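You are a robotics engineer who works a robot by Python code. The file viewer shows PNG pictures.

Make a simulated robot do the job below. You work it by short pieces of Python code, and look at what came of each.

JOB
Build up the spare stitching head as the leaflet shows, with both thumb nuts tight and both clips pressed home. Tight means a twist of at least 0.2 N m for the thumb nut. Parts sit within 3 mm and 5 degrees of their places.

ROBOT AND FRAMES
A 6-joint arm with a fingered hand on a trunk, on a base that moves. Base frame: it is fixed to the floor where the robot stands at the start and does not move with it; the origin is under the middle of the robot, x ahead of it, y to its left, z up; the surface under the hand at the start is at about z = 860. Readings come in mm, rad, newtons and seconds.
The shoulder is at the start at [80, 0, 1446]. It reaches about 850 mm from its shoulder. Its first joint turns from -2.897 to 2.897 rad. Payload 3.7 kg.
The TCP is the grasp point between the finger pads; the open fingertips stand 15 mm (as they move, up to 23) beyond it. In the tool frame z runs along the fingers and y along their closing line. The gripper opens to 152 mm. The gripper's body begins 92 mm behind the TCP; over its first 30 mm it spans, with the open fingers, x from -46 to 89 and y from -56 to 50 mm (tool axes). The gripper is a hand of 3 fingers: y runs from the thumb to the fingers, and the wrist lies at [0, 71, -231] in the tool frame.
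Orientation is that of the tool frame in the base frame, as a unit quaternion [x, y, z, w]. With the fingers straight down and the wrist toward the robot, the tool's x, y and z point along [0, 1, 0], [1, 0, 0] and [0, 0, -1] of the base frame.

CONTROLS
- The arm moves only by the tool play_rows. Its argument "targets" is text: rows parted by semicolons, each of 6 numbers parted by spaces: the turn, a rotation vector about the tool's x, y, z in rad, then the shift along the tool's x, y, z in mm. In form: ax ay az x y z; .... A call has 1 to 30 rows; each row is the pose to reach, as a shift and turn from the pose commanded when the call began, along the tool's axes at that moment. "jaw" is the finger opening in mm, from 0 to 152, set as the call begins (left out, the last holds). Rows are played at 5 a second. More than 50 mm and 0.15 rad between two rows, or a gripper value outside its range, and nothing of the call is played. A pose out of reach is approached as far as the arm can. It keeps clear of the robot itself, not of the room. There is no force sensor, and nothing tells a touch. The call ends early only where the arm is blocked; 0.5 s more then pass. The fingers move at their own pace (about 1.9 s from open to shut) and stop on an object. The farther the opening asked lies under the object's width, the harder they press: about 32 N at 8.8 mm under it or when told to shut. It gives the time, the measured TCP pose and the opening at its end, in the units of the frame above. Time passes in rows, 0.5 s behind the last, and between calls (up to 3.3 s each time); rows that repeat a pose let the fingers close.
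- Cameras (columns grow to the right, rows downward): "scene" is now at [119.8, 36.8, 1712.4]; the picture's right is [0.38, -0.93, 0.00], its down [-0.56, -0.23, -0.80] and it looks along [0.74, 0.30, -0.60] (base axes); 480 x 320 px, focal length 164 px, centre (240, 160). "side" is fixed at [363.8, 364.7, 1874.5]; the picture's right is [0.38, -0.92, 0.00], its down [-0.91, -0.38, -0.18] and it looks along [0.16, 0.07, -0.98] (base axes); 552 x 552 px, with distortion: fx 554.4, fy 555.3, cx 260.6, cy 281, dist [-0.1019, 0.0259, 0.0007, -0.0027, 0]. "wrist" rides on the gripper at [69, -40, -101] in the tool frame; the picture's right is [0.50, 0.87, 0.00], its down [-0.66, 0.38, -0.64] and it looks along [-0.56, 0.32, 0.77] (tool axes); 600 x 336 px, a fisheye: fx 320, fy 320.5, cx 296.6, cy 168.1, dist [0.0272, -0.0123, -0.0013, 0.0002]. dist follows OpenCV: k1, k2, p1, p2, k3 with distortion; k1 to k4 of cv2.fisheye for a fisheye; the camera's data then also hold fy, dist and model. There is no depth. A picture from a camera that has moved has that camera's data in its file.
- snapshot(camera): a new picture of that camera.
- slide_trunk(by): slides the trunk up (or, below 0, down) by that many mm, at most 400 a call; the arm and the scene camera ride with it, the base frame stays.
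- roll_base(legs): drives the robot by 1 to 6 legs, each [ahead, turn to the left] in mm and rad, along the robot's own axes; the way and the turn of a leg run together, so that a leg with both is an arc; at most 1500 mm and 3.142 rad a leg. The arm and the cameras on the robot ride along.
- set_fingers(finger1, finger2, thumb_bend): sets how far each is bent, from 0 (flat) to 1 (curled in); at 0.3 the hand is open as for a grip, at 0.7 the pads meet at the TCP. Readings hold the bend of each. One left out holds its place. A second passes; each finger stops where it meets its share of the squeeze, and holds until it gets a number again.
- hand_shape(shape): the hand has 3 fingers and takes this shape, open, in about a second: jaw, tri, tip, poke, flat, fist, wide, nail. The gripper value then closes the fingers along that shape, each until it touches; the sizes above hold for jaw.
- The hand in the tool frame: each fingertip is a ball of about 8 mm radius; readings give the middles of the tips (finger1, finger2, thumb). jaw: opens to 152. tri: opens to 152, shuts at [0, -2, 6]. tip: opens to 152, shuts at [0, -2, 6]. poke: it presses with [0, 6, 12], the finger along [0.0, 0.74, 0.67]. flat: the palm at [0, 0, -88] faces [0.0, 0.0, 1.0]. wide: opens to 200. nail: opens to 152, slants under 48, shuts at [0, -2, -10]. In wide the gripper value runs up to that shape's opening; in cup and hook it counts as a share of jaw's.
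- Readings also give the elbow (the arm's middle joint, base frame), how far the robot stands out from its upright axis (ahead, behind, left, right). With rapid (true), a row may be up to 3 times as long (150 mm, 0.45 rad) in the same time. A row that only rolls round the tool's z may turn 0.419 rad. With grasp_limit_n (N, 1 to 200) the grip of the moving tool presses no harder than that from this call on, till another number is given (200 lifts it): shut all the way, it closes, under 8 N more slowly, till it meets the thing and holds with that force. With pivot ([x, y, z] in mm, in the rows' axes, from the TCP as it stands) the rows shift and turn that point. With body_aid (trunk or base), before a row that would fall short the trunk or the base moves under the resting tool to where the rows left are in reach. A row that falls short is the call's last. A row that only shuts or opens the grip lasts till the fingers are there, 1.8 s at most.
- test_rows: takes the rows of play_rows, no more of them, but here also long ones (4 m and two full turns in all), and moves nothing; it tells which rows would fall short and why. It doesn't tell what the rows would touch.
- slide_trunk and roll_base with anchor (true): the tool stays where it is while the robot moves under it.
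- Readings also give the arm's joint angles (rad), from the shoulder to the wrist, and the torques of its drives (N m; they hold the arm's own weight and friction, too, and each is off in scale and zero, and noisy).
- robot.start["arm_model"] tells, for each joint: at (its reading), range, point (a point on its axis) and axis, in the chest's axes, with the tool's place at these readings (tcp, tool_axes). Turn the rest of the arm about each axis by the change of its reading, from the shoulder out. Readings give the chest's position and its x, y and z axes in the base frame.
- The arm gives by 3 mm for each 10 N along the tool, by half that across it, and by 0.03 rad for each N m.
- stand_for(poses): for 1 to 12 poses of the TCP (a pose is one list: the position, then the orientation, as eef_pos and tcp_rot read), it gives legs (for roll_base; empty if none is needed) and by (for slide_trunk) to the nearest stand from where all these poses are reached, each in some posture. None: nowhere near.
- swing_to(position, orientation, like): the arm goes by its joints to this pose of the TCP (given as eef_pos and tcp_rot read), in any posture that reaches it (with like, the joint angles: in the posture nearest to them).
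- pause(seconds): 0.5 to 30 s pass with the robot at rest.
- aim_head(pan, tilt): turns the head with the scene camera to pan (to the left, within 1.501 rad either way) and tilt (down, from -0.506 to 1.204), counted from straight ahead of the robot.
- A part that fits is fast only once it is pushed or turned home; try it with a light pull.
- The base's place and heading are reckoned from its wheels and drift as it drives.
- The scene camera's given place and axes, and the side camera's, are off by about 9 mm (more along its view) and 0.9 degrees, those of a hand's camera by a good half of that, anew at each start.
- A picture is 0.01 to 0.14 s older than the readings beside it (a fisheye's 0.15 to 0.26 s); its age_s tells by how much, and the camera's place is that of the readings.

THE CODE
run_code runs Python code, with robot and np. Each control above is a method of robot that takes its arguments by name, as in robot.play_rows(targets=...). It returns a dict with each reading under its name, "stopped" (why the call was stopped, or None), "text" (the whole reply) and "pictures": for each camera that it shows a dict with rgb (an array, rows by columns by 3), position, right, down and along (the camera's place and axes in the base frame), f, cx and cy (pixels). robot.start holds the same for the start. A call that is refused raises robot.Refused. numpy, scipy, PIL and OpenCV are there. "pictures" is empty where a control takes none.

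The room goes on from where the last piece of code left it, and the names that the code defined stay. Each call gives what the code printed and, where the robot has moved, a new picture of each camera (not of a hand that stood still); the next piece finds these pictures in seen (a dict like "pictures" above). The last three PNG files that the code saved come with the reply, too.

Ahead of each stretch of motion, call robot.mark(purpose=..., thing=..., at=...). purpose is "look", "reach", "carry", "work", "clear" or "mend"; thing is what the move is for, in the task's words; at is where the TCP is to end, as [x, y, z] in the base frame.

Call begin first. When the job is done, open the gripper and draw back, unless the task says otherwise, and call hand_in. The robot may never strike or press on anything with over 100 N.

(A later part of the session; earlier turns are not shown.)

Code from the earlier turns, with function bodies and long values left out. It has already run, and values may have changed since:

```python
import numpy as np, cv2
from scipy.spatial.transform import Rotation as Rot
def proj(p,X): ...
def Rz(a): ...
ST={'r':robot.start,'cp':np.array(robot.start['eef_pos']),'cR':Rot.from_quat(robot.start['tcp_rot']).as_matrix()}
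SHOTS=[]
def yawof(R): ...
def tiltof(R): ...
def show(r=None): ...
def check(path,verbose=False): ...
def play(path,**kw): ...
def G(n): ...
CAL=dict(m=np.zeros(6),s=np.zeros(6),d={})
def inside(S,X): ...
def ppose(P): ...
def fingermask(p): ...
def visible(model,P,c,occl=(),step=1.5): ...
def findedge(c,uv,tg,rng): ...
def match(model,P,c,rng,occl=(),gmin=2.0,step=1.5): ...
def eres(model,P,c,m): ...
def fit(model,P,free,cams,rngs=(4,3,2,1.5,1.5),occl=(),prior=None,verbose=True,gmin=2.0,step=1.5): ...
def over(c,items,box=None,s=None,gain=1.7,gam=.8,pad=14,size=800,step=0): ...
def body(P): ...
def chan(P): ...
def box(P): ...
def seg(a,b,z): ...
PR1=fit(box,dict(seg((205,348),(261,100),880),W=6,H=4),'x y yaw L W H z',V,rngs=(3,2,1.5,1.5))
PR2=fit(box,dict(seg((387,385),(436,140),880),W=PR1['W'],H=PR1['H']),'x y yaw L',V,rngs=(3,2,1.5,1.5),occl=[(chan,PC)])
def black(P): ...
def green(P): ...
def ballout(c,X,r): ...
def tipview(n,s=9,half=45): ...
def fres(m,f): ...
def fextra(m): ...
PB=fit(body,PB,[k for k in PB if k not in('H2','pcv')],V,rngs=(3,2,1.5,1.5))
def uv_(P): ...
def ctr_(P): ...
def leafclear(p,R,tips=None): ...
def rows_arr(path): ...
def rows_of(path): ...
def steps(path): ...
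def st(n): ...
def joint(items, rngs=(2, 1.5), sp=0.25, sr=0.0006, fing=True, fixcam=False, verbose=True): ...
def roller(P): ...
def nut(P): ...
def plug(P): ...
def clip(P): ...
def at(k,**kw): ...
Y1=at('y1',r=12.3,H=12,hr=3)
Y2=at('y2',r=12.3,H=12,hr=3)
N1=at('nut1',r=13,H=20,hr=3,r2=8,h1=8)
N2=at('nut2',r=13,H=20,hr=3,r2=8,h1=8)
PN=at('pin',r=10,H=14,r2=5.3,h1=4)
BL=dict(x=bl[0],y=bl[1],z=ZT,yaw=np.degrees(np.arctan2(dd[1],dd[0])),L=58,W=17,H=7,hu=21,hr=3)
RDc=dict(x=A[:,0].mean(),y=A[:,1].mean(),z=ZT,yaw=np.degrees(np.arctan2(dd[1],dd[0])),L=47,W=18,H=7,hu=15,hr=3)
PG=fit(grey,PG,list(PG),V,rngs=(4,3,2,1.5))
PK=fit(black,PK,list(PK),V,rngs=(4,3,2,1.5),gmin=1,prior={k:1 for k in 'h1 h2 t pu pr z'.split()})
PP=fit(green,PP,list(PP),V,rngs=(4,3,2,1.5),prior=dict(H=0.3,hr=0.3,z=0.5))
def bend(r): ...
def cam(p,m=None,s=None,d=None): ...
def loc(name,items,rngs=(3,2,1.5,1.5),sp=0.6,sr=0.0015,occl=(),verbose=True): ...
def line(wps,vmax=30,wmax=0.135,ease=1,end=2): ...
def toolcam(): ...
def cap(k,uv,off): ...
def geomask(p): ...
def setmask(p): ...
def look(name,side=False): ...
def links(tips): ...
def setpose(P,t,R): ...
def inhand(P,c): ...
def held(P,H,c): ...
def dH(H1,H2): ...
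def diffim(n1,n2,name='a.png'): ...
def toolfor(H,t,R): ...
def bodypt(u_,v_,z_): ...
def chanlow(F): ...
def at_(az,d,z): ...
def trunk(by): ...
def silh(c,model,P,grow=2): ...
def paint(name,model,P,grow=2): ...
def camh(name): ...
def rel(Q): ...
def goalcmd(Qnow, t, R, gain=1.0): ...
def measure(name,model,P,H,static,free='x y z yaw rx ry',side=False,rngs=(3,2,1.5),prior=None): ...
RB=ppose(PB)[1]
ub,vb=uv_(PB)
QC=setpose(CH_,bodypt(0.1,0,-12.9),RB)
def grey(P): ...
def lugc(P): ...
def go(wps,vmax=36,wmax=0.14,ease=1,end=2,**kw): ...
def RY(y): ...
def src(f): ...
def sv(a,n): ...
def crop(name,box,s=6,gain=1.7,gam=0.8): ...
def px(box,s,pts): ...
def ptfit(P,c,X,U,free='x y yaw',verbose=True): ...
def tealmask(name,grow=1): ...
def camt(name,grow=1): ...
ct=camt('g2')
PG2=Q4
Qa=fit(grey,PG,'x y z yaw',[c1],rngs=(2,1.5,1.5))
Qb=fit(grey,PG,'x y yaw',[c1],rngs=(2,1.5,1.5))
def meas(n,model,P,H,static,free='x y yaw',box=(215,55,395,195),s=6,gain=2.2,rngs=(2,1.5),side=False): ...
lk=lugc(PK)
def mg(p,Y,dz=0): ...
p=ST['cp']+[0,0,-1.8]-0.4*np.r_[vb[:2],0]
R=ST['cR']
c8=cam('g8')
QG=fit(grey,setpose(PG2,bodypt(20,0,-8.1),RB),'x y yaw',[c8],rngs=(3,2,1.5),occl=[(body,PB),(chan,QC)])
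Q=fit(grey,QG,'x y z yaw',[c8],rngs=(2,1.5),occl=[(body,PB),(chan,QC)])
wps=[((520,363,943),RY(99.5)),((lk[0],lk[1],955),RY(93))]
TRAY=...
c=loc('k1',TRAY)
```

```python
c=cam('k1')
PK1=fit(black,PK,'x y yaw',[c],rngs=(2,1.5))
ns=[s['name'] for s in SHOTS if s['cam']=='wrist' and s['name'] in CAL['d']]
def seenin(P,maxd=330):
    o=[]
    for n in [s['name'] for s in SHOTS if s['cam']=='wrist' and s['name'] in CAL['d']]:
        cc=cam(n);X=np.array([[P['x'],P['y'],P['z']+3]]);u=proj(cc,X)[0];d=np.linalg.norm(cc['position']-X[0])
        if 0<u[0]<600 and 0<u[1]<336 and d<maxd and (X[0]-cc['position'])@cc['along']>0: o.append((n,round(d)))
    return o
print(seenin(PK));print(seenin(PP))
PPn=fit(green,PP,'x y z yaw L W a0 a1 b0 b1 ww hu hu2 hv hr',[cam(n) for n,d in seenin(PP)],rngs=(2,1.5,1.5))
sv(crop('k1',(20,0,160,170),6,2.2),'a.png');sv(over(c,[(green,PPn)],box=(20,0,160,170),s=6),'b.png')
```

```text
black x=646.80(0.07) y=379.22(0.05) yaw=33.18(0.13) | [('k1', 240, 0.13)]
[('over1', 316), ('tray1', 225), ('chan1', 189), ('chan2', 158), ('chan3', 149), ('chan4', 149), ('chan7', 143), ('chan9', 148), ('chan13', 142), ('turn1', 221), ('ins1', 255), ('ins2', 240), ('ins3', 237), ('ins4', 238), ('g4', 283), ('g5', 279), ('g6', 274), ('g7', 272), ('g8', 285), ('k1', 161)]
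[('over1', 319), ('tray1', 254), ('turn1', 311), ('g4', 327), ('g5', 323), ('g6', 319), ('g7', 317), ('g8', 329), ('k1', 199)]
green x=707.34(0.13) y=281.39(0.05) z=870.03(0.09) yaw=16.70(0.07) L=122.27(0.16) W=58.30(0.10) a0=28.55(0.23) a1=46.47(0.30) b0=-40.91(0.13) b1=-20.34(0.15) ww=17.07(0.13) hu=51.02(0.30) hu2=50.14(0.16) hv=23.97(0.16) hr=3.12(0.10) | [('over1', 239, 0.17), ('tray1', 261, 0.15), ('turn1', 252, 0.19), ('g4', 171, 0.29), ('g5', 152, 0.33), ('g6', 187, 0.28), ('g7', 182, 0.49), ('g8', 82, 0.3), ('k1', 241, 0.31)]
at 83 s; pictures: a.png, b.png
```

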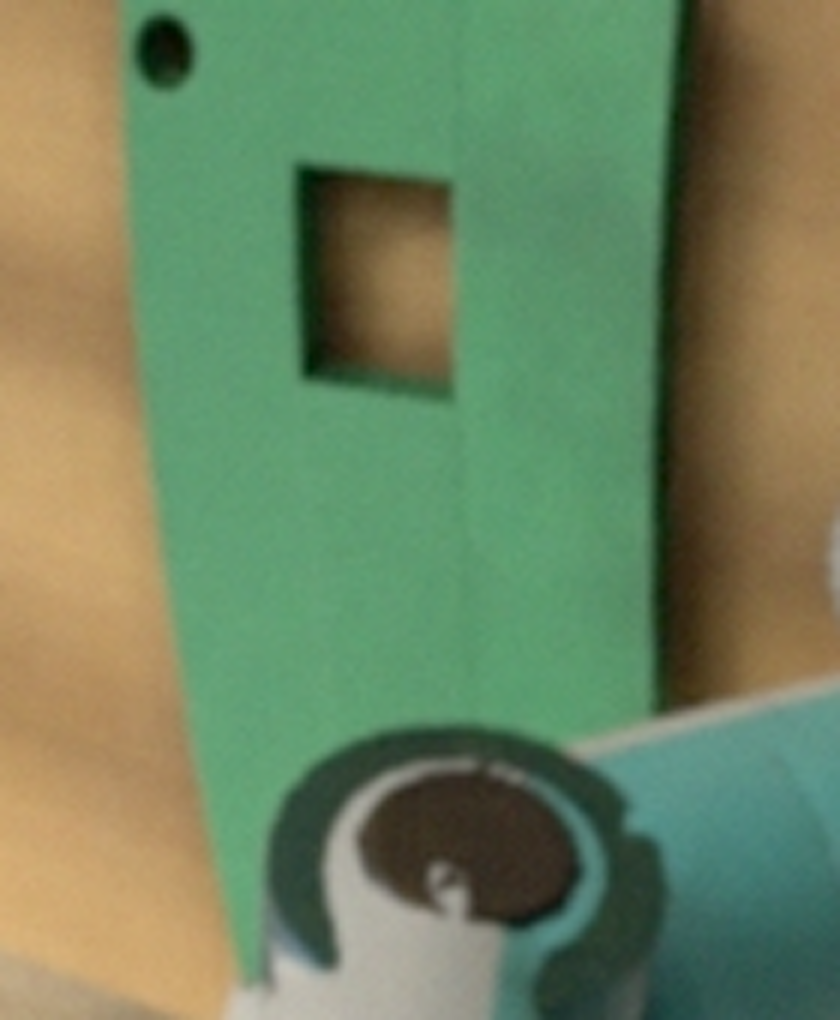

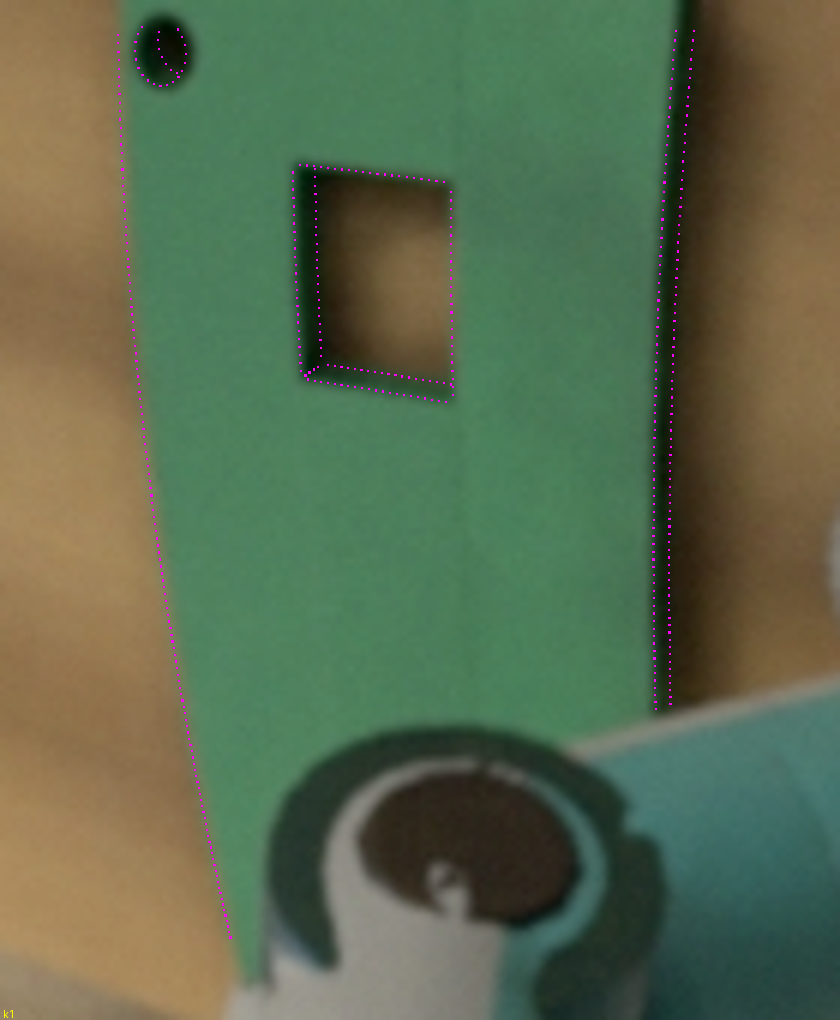

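```python
PP=PPn;PK=PK1;lk=lugc(PK);c=cam('k1')
off=c['tp']-ST['cp']
p=np.array([lk[0]-0.7*off[0],lk[1]-0.7*off[1],893.3]);R=RY(93.2)
path=line([(p+[0,0,10],R),(p,R)],vmax=11,ease=1,end=1);print(len(path),check(path))
play(path,jaw=29);show()
play([(p,R)]*3,jaw=8,grasp_limit_n=20);show()
TRAY=[(roller,Y1),(nut,N1),(nut,N2),(plug,PN),(green,PP),(clip,BL),(box,PR1),(box,PR2),(roller,Y2),(clip,RDc)]
look('k2');paint('k2',black,PK,4);c=loc('k2',TRAY)
ct=camt('k2');Qa=fit(black,PK,'x y yaw',[ct],rngs=(5,3,2,1.5));Qb=fit(black,Qa,'x y z yaw',[ct],rngs=(2,1.5));Qc=fit(black,Qb,'x y z yaw rx ry',[ct],rngs=(2,1.5))
sv(over(ct,[(black,Qb)],box=(220,40,360,200),s=5),'a.png');sv(crop('k2',(220,40,360,200),5,3),'b.png')
```

```text
3 0.25648888107293044
t 84.5 stopped None p [653.1 384.  894.1] yaw 92.9 tilt 0.4 err [-1.28 -1.47  0.8 ] [-0.35  0.22 -0.34] gap 29.2 bend [0.63, 0.63, 0.63] tips [[19.3, 10.8, 6.3], [-19.8, 11.2, 6.1], [0.6, -22.9, 5.7]] q [0.213, 0.679, 0.0, 0.747, -0.654, -1.689, -1.204] chest [131.6, 213.9, 1439.7]
t 85.8 stopped None p [652.8 383.8 893.8] yaw 92.9 tilt 0.4 err [-1.58 -1.67  0.5 ] [-0.35  0.22 -0.34] gap 15.0 bend [0.67, 0.69, 0.66] tips [[11.9, 7.1, 6.4], [-11.2, 6.8, 4.1], [-0.1, -15.3, 5.5]] q [0.213, 0.679, 0.0, 0.747, -0.654, -1.689, -1.204] chest [131.7, 213.8, 1439.7]
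k2 d [ 1.    0.2  -0.41] [-0.1   0.04  0.01] n 892 med 0.24 | tcp [653.69 384.08 892.76] yaw 92.79 | minus cmd [-0.69 -1.39 -0.54] [-0.29  0.21 -0.41]
black x=645.55(0.10) y=378.42(0.10) yaw=33.80(0.24) | [('k2', 131, 0.21)]
black x=645.21(0.20) y=378.29(0.11) z=869.61(0.43) yaw=33.87(0.26) | [('k2', 127, 0.17)]
Traceback (most recent call last):
  File "code92", line 9, in <module>
    ct=camt('k2');Qa=fit(black,PK,'x y yaw',[ct],rngs=(5,3,2,1.5));Qb=fit(black,Qa,'x y z yaw',[ct],rngs=(2,1.5));Qc=fit(black,Qb,'x y z yaw rx ry',[ct],rngs=(2,1.5))
                                                                                                                     ~~~^^^^^^^^^^^^^^^^^^^^^^^^^^^^^^^^^^^^^^^^^^^^^^
KeyError: 'rx'
at 86 s; pictures: scene, wrist, side
```

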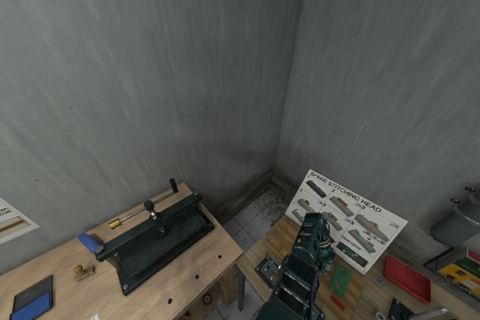

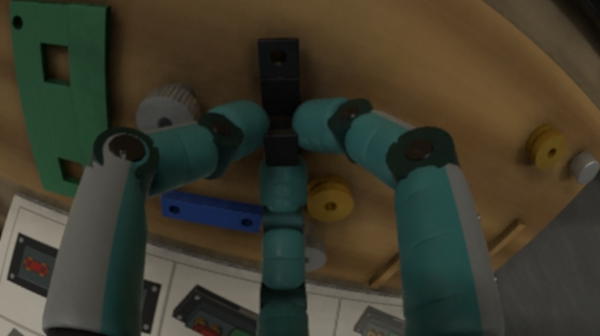

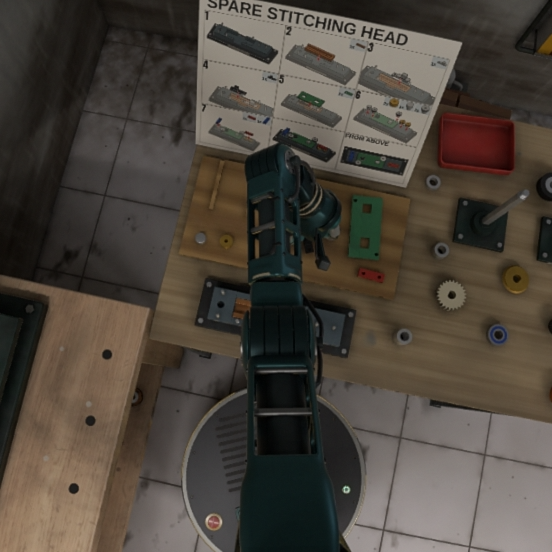

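```python
Qb['rx']=0.;Qb['ry']=0.;Qc=fit(black,Qb,'x y z yaw rx ry',[ct],rngs=(2,1.5))
sv(over(ct,[(black,Qb)],box=(220,20,360,180),s=5),'a.png');sv(crop('k2',(220,20,360,180),5,3),'b.png')
HK=inhand(Qb,ct);PK2=Qb
RK=RB@Rz(np.pi) if Rz(np.pi).shape==(3,3) else None
print(np.round(Rz(np.pi),2))
upeg=rel(QG)[0][0]-PG['L']/2+PG['pu'];print('peg u',upeg)
uk=upeg-(PK['L']/2-PK['pu']);print('black centre u',uk)
pK,RKt=toolfor(HK,bodypt(uk,0,-8.1),RK);print(pK,yawof(RKt),tiltof(RKt))
wps=[(ST['cp']+[0,0,18],ST['cR']),((635,388,940),RY(98)),((560,404,950),RY(128)),((492,420,946),RY(154)),(pK+[0,0,18],RKt)]
path=line(wps,vmax=34,wmax=0.135,ease=2,end=2);print(len(path),check(path))
```

```text
black x=645.49(0.30) y=378.28(0.25) z=870.29(0.96) yaw=33.77(0.34) rx=-1.14(0.86) ry=-1.91(2.20) | [('k2', 120, 0.13)]
[[-1. -0.  0.]
 [ 0. -1.  0.]
 [ 0.  0.  1.]]
peg u -5.9695954460664495
black centre u -30.427029593654662
[472.75 427.9  911.42] 159.43597789639975 0.3561641152512175
12 0.13378382319342674
at 86 s; pictures: a.png, b.png
```

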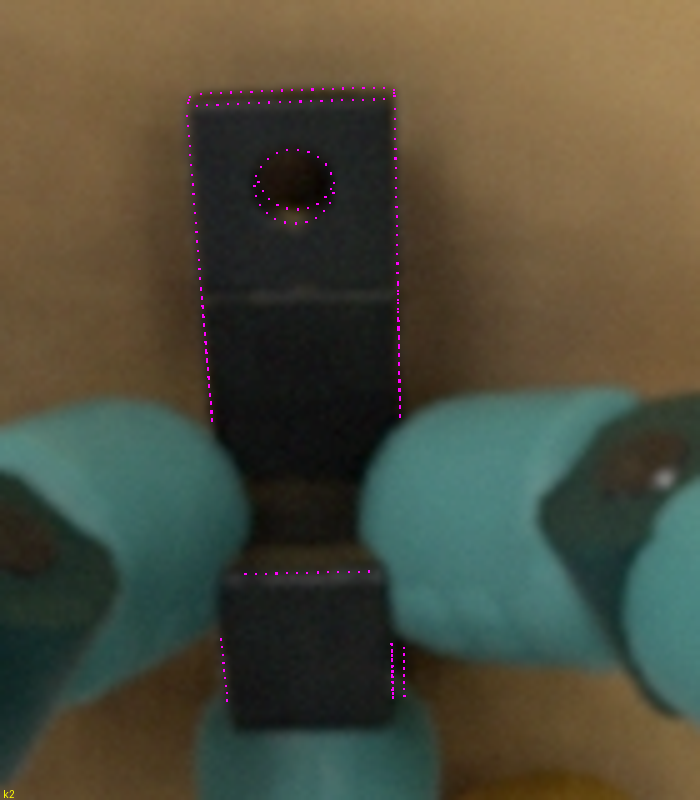

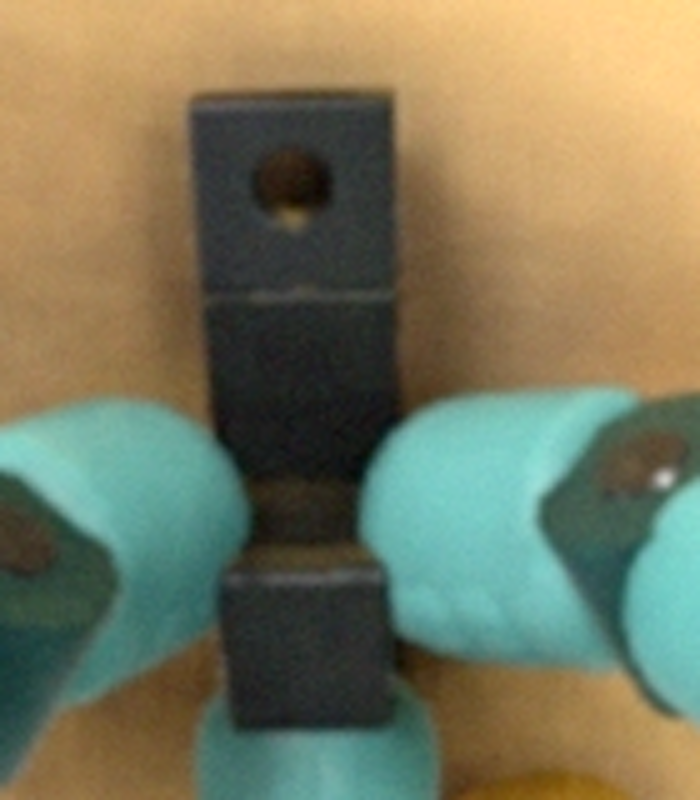

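```python
robot.mark(purpose='carry',thing='black slider',at=[float(x) for x in pK])
go(wps,vmax=32,wmax=0.135,ease=2,end=2)
STAT=[(body,PB),(chan,QC),(grey,QG)]
Qf,H3=meas('k3',black,PK2,HK,STAT,free='x y z yaw',box=(200,0,380,190),s=5,gain=2.6,rngs=(4,2,1.5))
```

```text
t 88.7 stopped None p [470.6 428.  930.6] yaw 159.2 tilt 0.6 err [-2.15  0.1   1.18] [-0.23 -0.05 -0.21] gap 15.1 bend [0.68, 0.69, 0.66] tips [[11.9, 6.6, 4.7], [-10.3, 6.0, 3.8], [0.1, -14.2, 5.0]] q [-0.131, -0.017, 0.0, 1.96, -0.625, -1.587, -2.154] chest [131.7, 214.0, 1439.7]
k3 d [-0.71  0.21  0.49] [-0.02 -0.03  0.05] n 489 med 0.41 | tcp [472.03 426.94 930.49] yaw 159.10 | minus cmd [-0.72 -0.96  1.07] [-0.33 -0.08 -0.34]
as held (array([-29.47,  -0.93,  11.03]), array([ -0.54,  -0.03, 179.66]))
black x=474.00(0.08) y=416.61(0.22) z=907.34(0.57) yaw=100.10(0.24) | [('k3', 122, 0.19)]
fit (array([-29.36,  -0.91,  10.96]), array([ -0.54,  -0.03, 179.58])) slip (array([-0.11, -0.02, -0.07]), array([ 0.  ,  0.  , -0.08]))
at 89 s; pictures: scene, wrist, side, a.png, b.png
```

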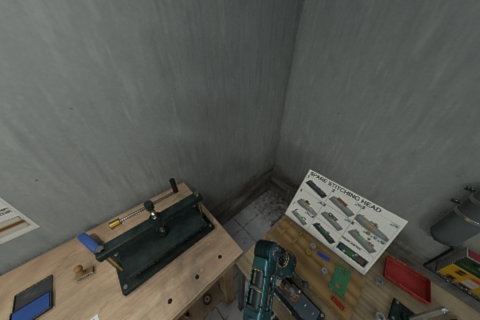

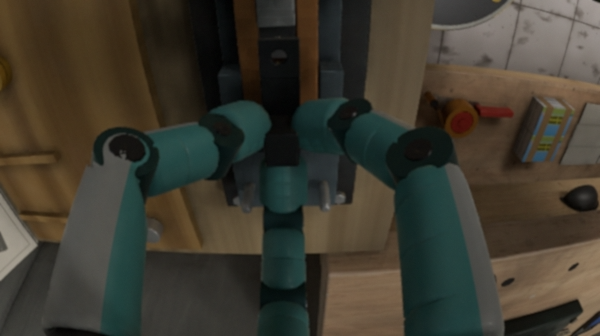

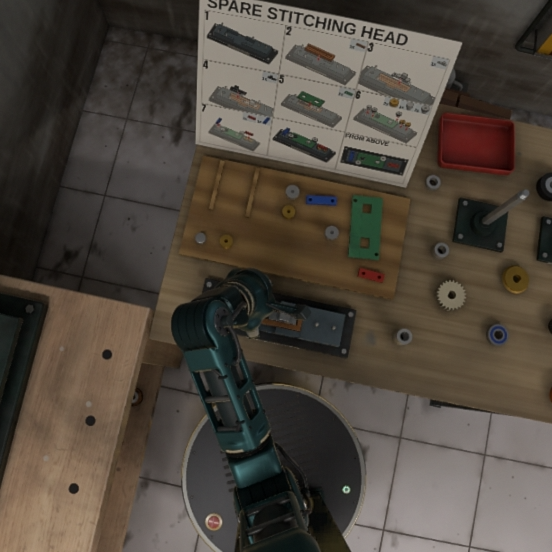

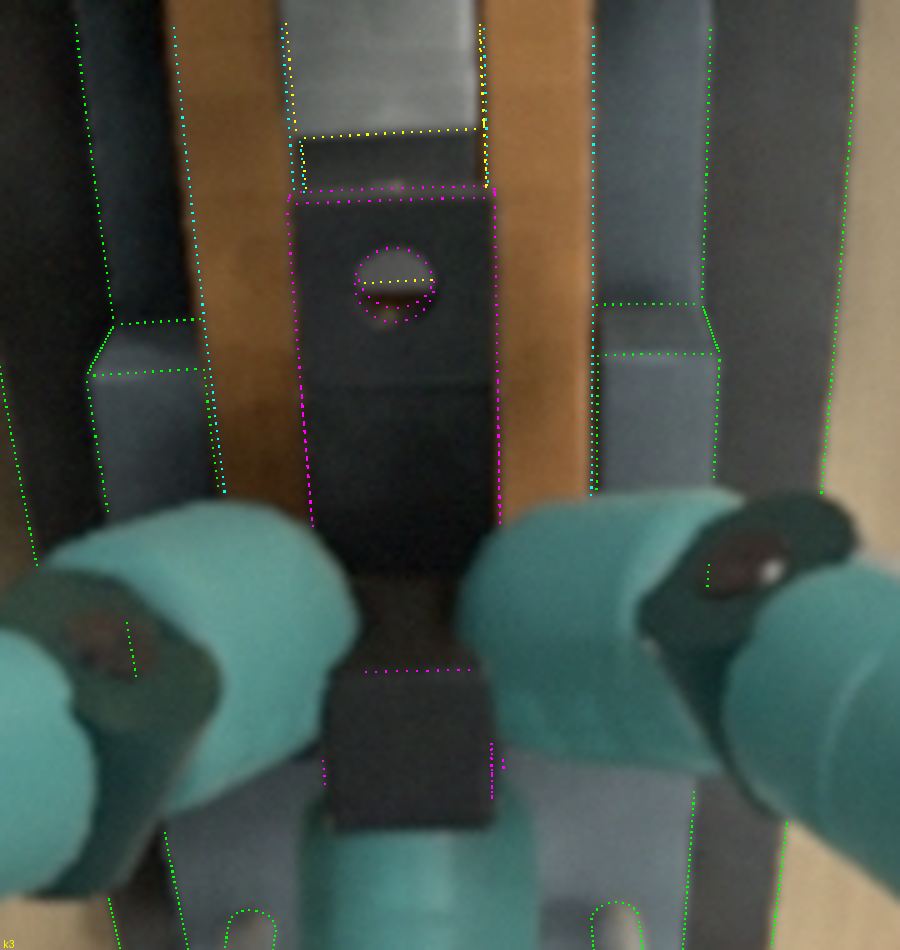

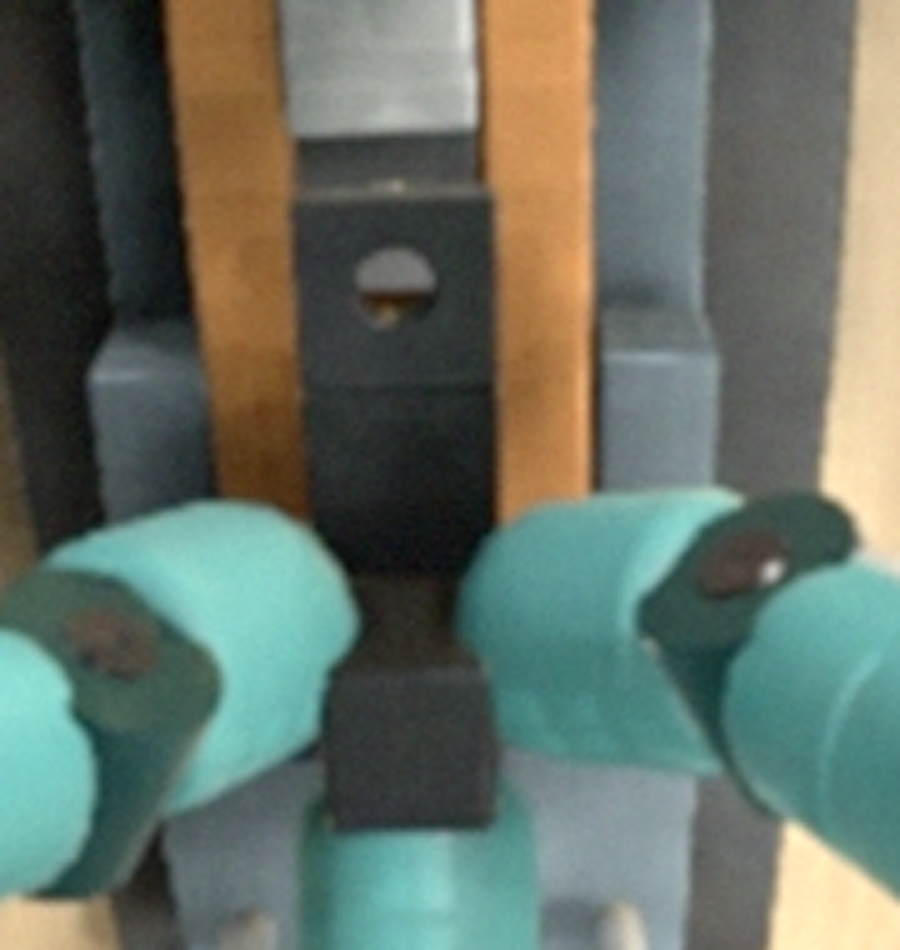

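```python
c3=cam('k3');c8=cam('g8')
QCn=fit(chan,QC,'x y yaw',[c3,c8],rngs=(2,1.5),occl=[(body,PB),(grey,QG)]);print(rel(QCn))
QGn=fit(grey,QG,'x y yaw',[c3,c8],rngs=(2,1.5),occl=[(body,PB),(chan,QCn)]);print(rel(QGn))
QC,QG=QCn,QGn;STAT=[(body,PB),(chan,QC),(grey,QG)]
tq,Rq=ppose(QC);Rk=Rq@Rz(np.pi)
def chanpt(u,v,zb):
    t=tq+Rq@np.array([u,v,0.]);t[2]=PB['z']+zb;return t
uk=(Rq.T@(ppose(QG)[0]-tq))[0]-PG['L']/2+PG['pu']-(PK['L']/2-PK['pu']);print(uk)
p,R=goalcmd(Qf,chanpt(uk,0,1.8),Rk)
go([(p,R)],vmax=6,ease=1,end=1)
Qf,H4=meas('k4',black,PK2,H3,STAT,free='x y yaw',box=(200,0,380,190),s=5,gain=2.6,rngs=(2,1.5));print('in channel frame',Rq.T@(ppose(Qf)[0]-tq))
```

```text
chan x=480.34(0.05) y=388.03(0.11) yaw=-79.54(0.09) | [('k3', 81, 0.46), ('g8', 179, 0.37)]
(array([ -0.1,   0.1, -12.9]), array([ 0.  ,  0.  , -0.06]))
grey x=484.15(0.05) y=368.98(0.08) yaw=-79.71(0.19) | [('k3', 45, 0.19), ('g8', 127, 0.36)]
(array([19.32,  0.38, -8.1 ]), array([ 0.  ,  0.  , -0.23]))
-30.314053155602572
t 89.8 stopped None p [472.4 429.6 920.1] yaw 159.5 tilt 0.5 err [-1.15  0.61 -0.23] [-0.47 -0.06 -0.31] gap 15.2 bend [0.68, 0.69, 0.66] tips [[11.9, 6.6, 4.7], [-10.3, 6.0, 3.8], [0.1, -14.2, 5.0]] q [-0.131, -0.019, 0.0, 1.925, -0.621, -1.553, -2.136] chest [131.7, 214.0, 1439.7]
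k4 d [-0.84  0.58  0.13] [-0.01 -0.02  0.08] n 468 med 0.31 | tcp [472.25 428.45 920.39] yaw 159.52 | minus cmd [-1.3  -0.54  0.07] [-0.47 -0.09 -0.27]
as held (array([-30.89,  -0.35,   0.83]), array([   0.22,   -0.03, -179.99]))
black x=474.13(0.09) y=418.20(0.11) yaw=100.65(0.29) | [('k4', 120, 0.22)]
fit (array([-30.9 ,  -0.49,   0.83]), array([   0.22,   -0.03, -179.87])) slip (array([ 0.01,  0.13, -0.  ]), array([-0.  ,  0.  ,  0.13]))
in channel frame [-30.8   -0.63  13.73]
at 90 s; pictures: scene, wrist, side, a.png, b.png
```

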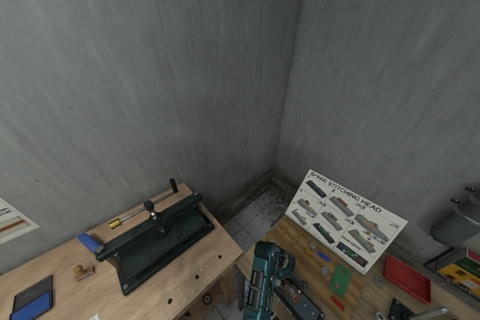

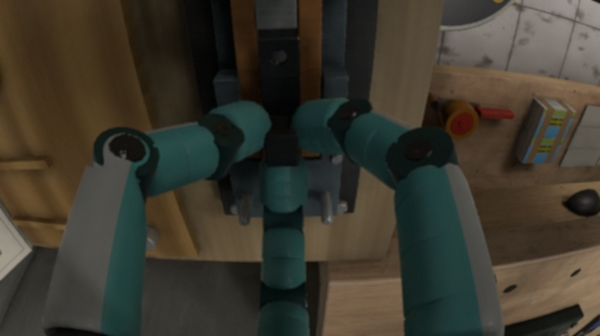

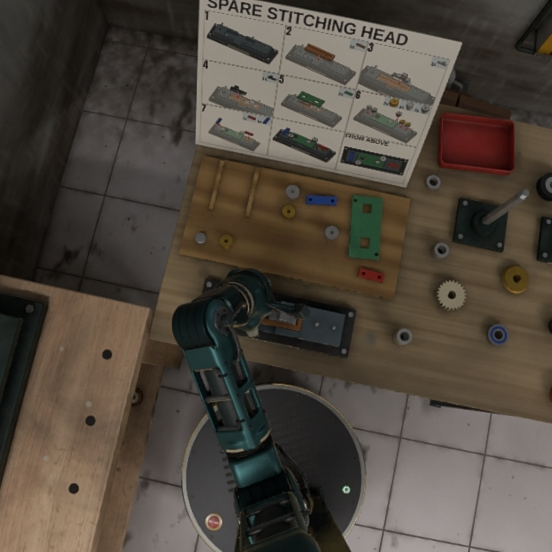

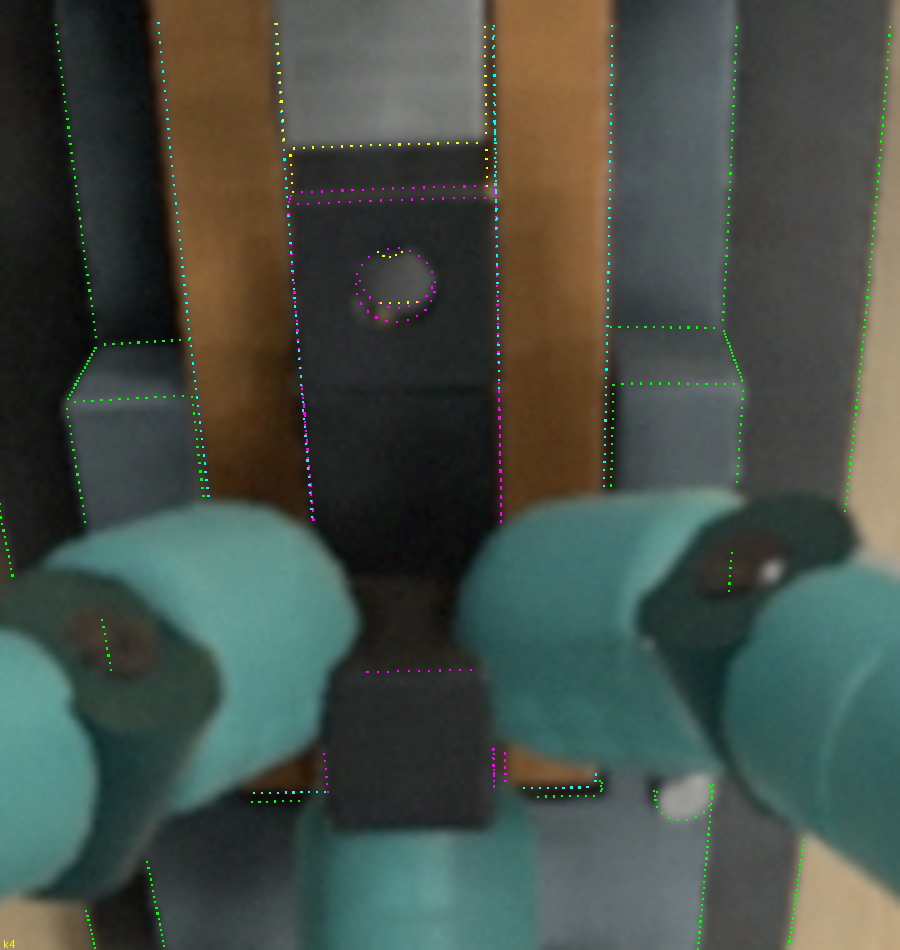

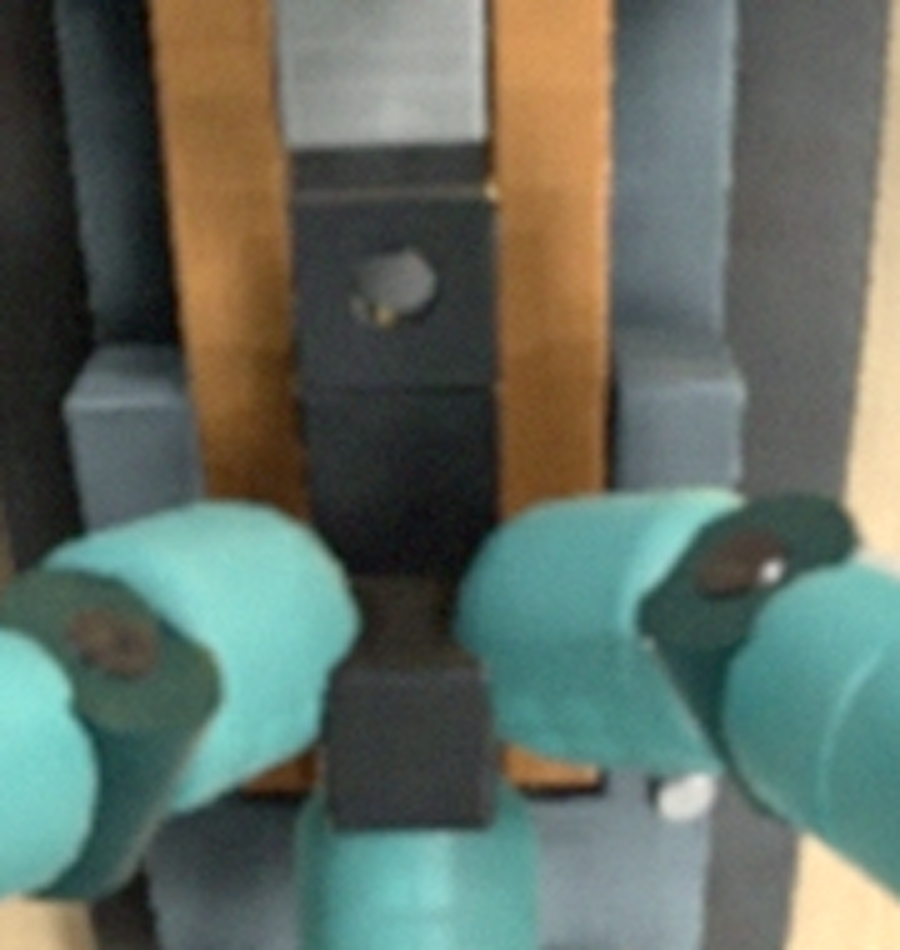

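```python
p,R=goalcmd(Qf,chanpt(uk,0.15,-4.0),Rk);R=ST['cR'];p0=ST['cp']
p=p0+(chanpt(uk,0.15,-4.0)-ppose(Qf)[0])
play([(np.r_[p[:2],p0[2]-0.5],R),(np.r_[p[:2],p0[2]-2.5],R),(p,R)]);show()
Qf,H5=meas('k5',black,PK2,H4,STAT,free='x y z yaw',box=(220,0,360,170),s=5,gain=2.6,rngs=(2,1.5));print('in channel frame',Rq.T@(ppose(Qf)[0]-tq))
```

```text
t 90.9 stopped None p [472.1 428.4 917.8] yaw 159.5 tilt 0.2 err [-2.3  -0.25  2.3 ] [-0.22 -0.03 -0.31] gap 15.5 bend [0.68, 0.69, 0.66] tips [[11.9, 6.6, 4.7], [-10.3, 6.0, 3.8], [0.1, -14.2, 5.0]] q [-0.122, -0.019, 0.0, 1.916, -0.614, -1.541, -2.135] chest [129.7, 212.2, 1439.0]
k5 d [-0.16 -0.27  0.44] [-0.02 -0.04  0.07] n 473 med 0.37 | tcp [473.5  428.09 918.19] yaw 159.49 | minus cmd [-0.9  -0.56  2.69] [-0.21 -0.08 -0.3 ]
as held (array([-30.43,   0.68,  -1.43]), array([  -0.19,    0.03, -179.9 ]))
black x=475.26(0.16) y=417.10(0.34) z=898.02(0.99) yaw=100.76(0.38) | [('k5', 115, 0.22)]
fit (array([-29.61,   0.42,   1.65]), array([  -0.19,    0.03, -179.76])) slip (array([-0.81,  0.26,  3.07]), array([ 0.  , -0.  ,  0.14]))
in channel frame [-29.51   0.29  14.55]
at 91 s; pictures: scene, wrist, side, a.png, b.png
```

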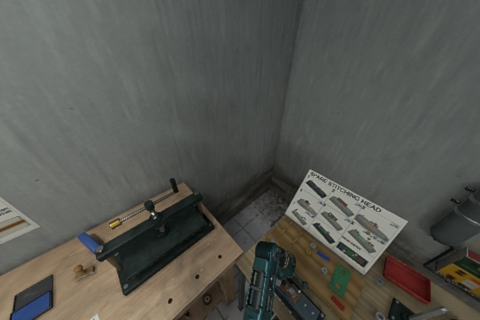

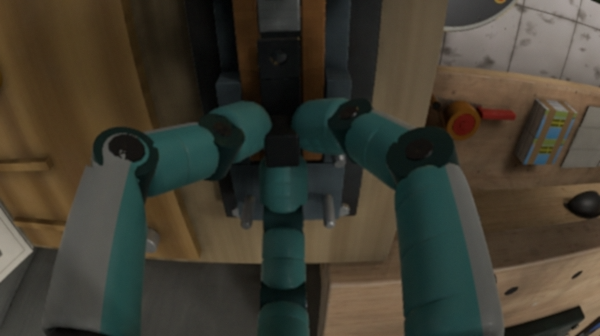

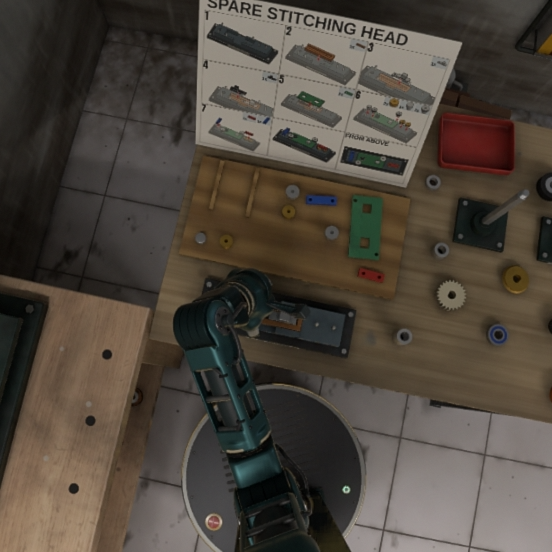

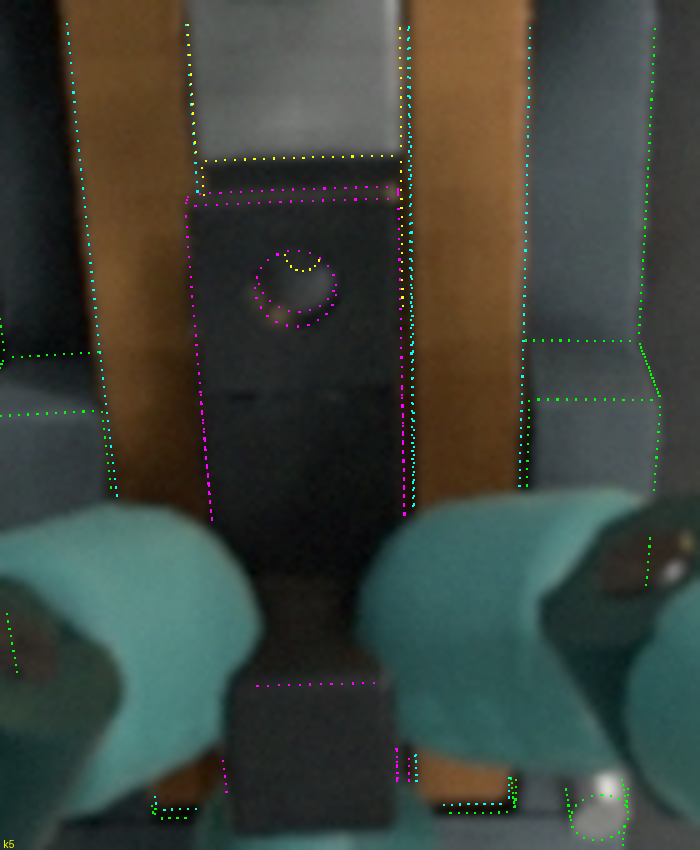

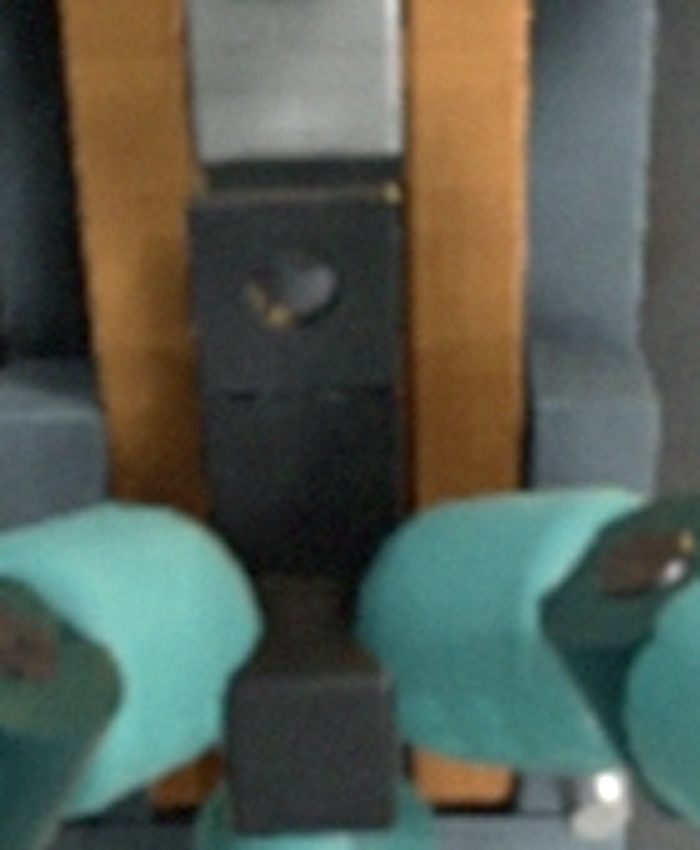

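```python
vv=np.r_[vb[:2],0];uu=np.r_[ub[:2],0];p0=ST['cp'];R=ST['cR']
play([(p0+[0,0,1.0]-0.5*vv,R),(p0+[0,0,0.8]-0.95*vv,R)]);show()
Qf,H6=meas('k6',black,PK2,H4,STAT,free='x y z yaw',box=(220,0,360,170),s=5,gain=2.6,rngs=(2,1.5));print('in channel frame',Rq.T@(ppose(Qf)[0]-tq))
```

```text
t 91.8 stopped None p [471.5 430.4 918.5] yaw 159.5 tilt 0.3 err [-1.96  1.92  2.2 ] [-0.28  0.07 -0.31] gap 15.3 bend [0.68, 0.69, 0.66] tips [[11.9, 6.6, 4.7], [-9.7, 5.6, 4.4], [0.1, -14.2, 5.0]] q [-0.124, -0.023, 0.0, 1.918, -0.614, -1.543, -2.135] chest [130.2, 211.7, 1441.0]
k6 d [-0.6  -0.23  0.73] [-0.02 -0.03  0.05] n 473 med 0.37 | tcp [473.14 428.01 918.52] yaw 159.52 | minus cmd [-0.32 -0.47  2.22] [-0.21  0.13 -0.27]
as held (array([-30.43,   0.24,  -1.1 ]), array([  -0.26,   -0.29, -179.87]))
black x=474.77(0.08) y=417.50(0.28) z=896.60(0.63) yaw=101.94(0.18) | [('k6', 120, 0.25)]
fit (array([-30.09,   0.01,   0.23]), array([  -0.25,   -0.29, -178.57])) slip (array([-0.33,  0.23,  1.33]), array([0.  , 0.  , 1.29]))
in channel frame [-30.    -0.12  13.13]
at 92 s; pictures: scene, wrist, side, a.png, b.png
```

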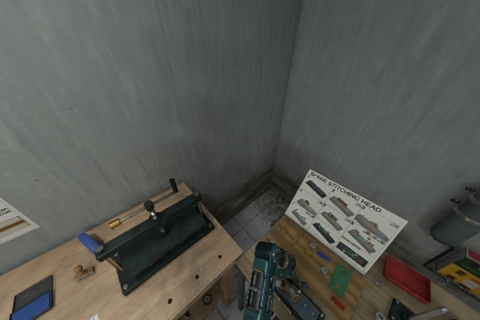

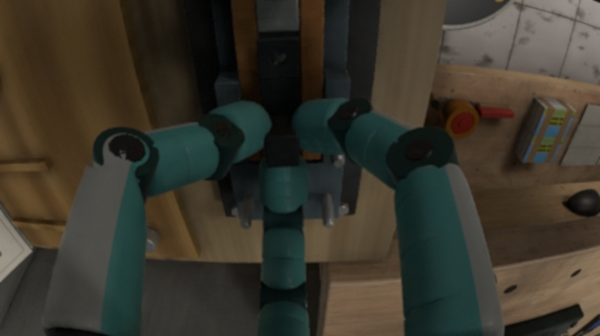

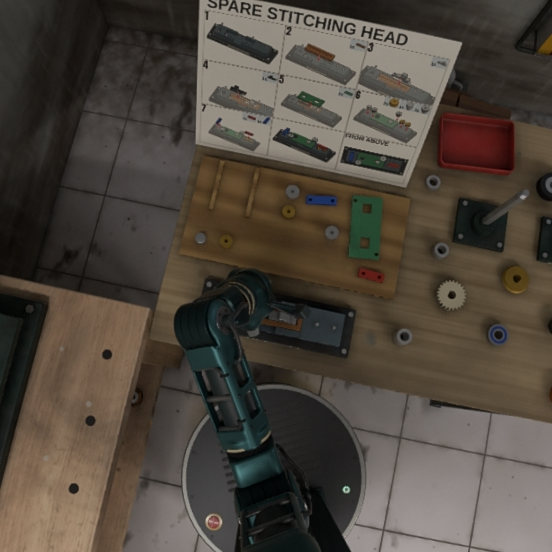

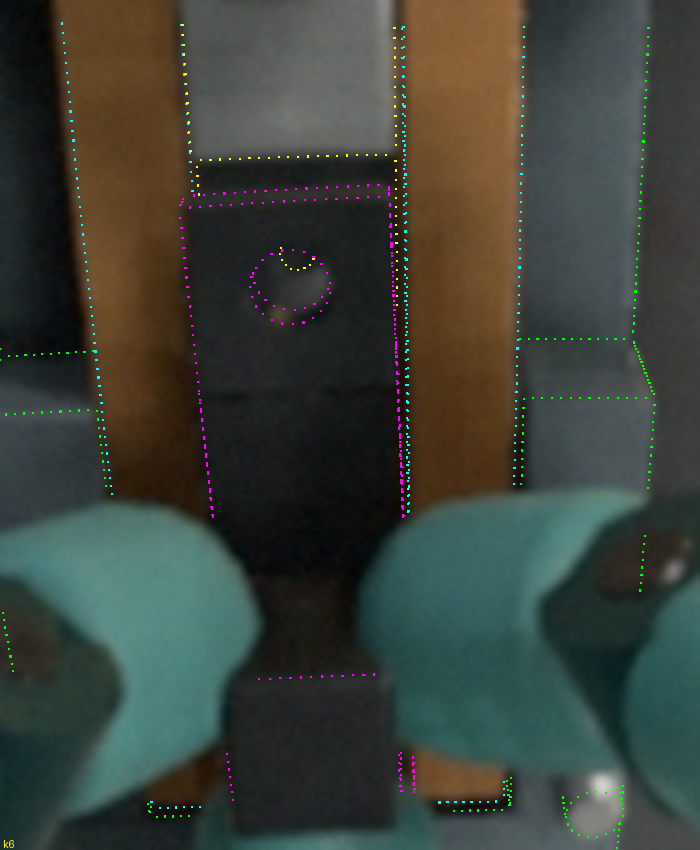

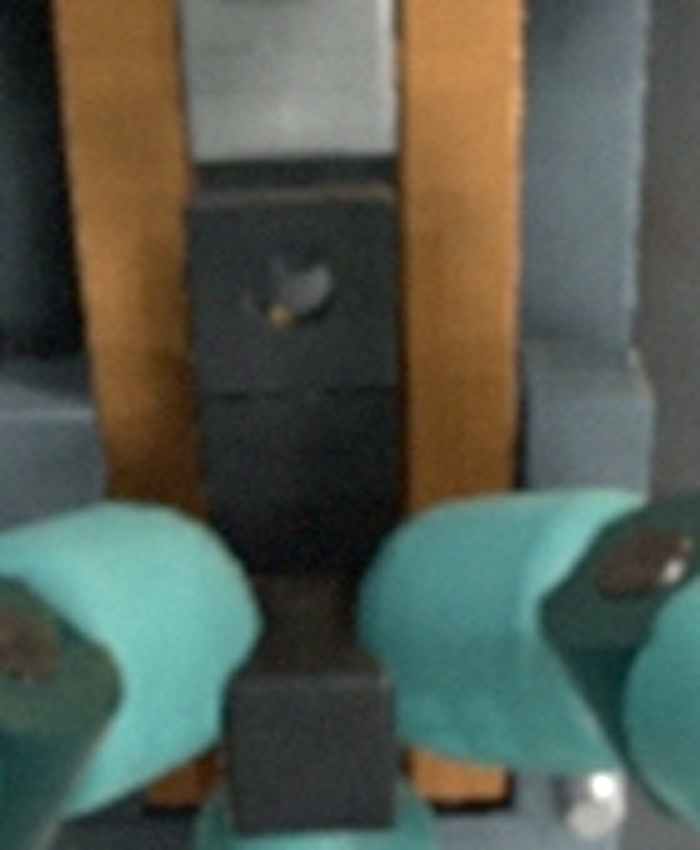

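```python
b=(240,10,330,185)
a=np.concatenate([crop(n,b,5,3.0) for n in ['k4','k5','k6']],1);sv(a,'a.png')
for n in ['k3','k4','k5','k6']:
    cc=camt(n,0);Q=fit(black,held(PK2,H4,cc),'x y z yaw rx ry',[cc],rngs=(2,1.5,1.5),occl=[(body,PB),(chan,QC)]);H=inhand(Q,cc)
    print(n,H[0]-H4[0],np.degrees(Rot.from_matrix(H4[1].T@H[1]).as_rotvec()))
from scipy.ndimage import map_coordinates
def prof(n,p0,p1,wid=4,N=None,ch=None):
    im=G(n)['rgb'].astype(float);p0=np.array(p0,float);p1=np.array(p1,float);L=np.linalg.norm(p1-p0);N=N or int(L*4)+1
    d=(p1-p0)/L;nn=np.array([-d[1],d[0]]);t=np.linspace(0,L,N)
    P=p0+t[:,None,None]*d+np.arange(-wid,wid+1)[None,:,None]*nn
    return t,np.stack([map_coordinates(im[...,k],[P[...,1],P[...,0]],order=3).mean(1) for k in range(3)],1)
for row in(48,62,76,90,100):
    o=[]
    for n in['k4','k5','k6']:
        t,v=prof(n,(250,row),(310,row),3);s=v[:,0]-v[:,2];g=np.gradient(s)
        o.append((round(250+t[np.argmin(g[:120])],2),round(250+t[120+np.argmax(g[120:])],2)))
    print(row,o)
```

```text
black x=474.17(0.17) y=417.68(0.40) z=909.44(1.25) yaw=99.82(0.26) rx=-2.18(1.01) ry=-5.82(2.91) | [('k3', 120, 0.16)]
k3 [-1.1   0.08 -2.11] [-2.18 -6.16 -0.42]
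black x=474.29(0.23) y=417.58(0.47) z=897.11(0.93) yaw=100.51(0.35) rx=-0.17(1.02) ry=2.38(2.07) | [('k4', 129, 0.23)]
k4 [ 0.53 -0.36  0.1 ] [-0.18  2.24 -0.15]
black x=475.12(0.21) y=416.13(0.51) z=899.24(0.84) yaw=101.35(0.29) rx=0.44(1.10) ry=1.86(2.02) | [('k5', 115, 0.16)]
k5 [ 1.8  -0.42 -4.28] [0.45 1.99 0.73]
black x=474.68(0.17) y=417.24(0.52) z=896.16(0.87) yaw=101.99(0.22) rx=1.43(1.02) ry=1.13(2.44) | [('k6', 126, 0.3)]
k6 [ 0.69  0.02 -0.89] [1.24 1.31 1.33]
48 [(np.float64(257.5), np.float64(299.5)), (np.float64(256.75), np.float64(301.5)), (np.float64(256.5), np.float64(299.75))]
62 [(np.float64(257.75), np.float64(299.5)), (np.float64(257.25), np.float64(302.0)), (np.float64(257.25), np.float64(300.25))]
76 [(np.float64(258.0), np.float64(300.0)), (np.float64(258.75), np.float64(302.5)), (np.float64(258.25), np.float64(301.25))]
90 [(np.float64(260.25), np.float64(299.75)), (np.float64(259.5), np.float64(302.75)), (np.float64(259.5), np.float64(301.5))]
100 [(np.float64(261.25), np.float64(300.0)), (np.float64(260.75), np.float64(302.5)), (np.float64(261.25), np.float64(301.5))]
at 92 s; pictures: a.png
```

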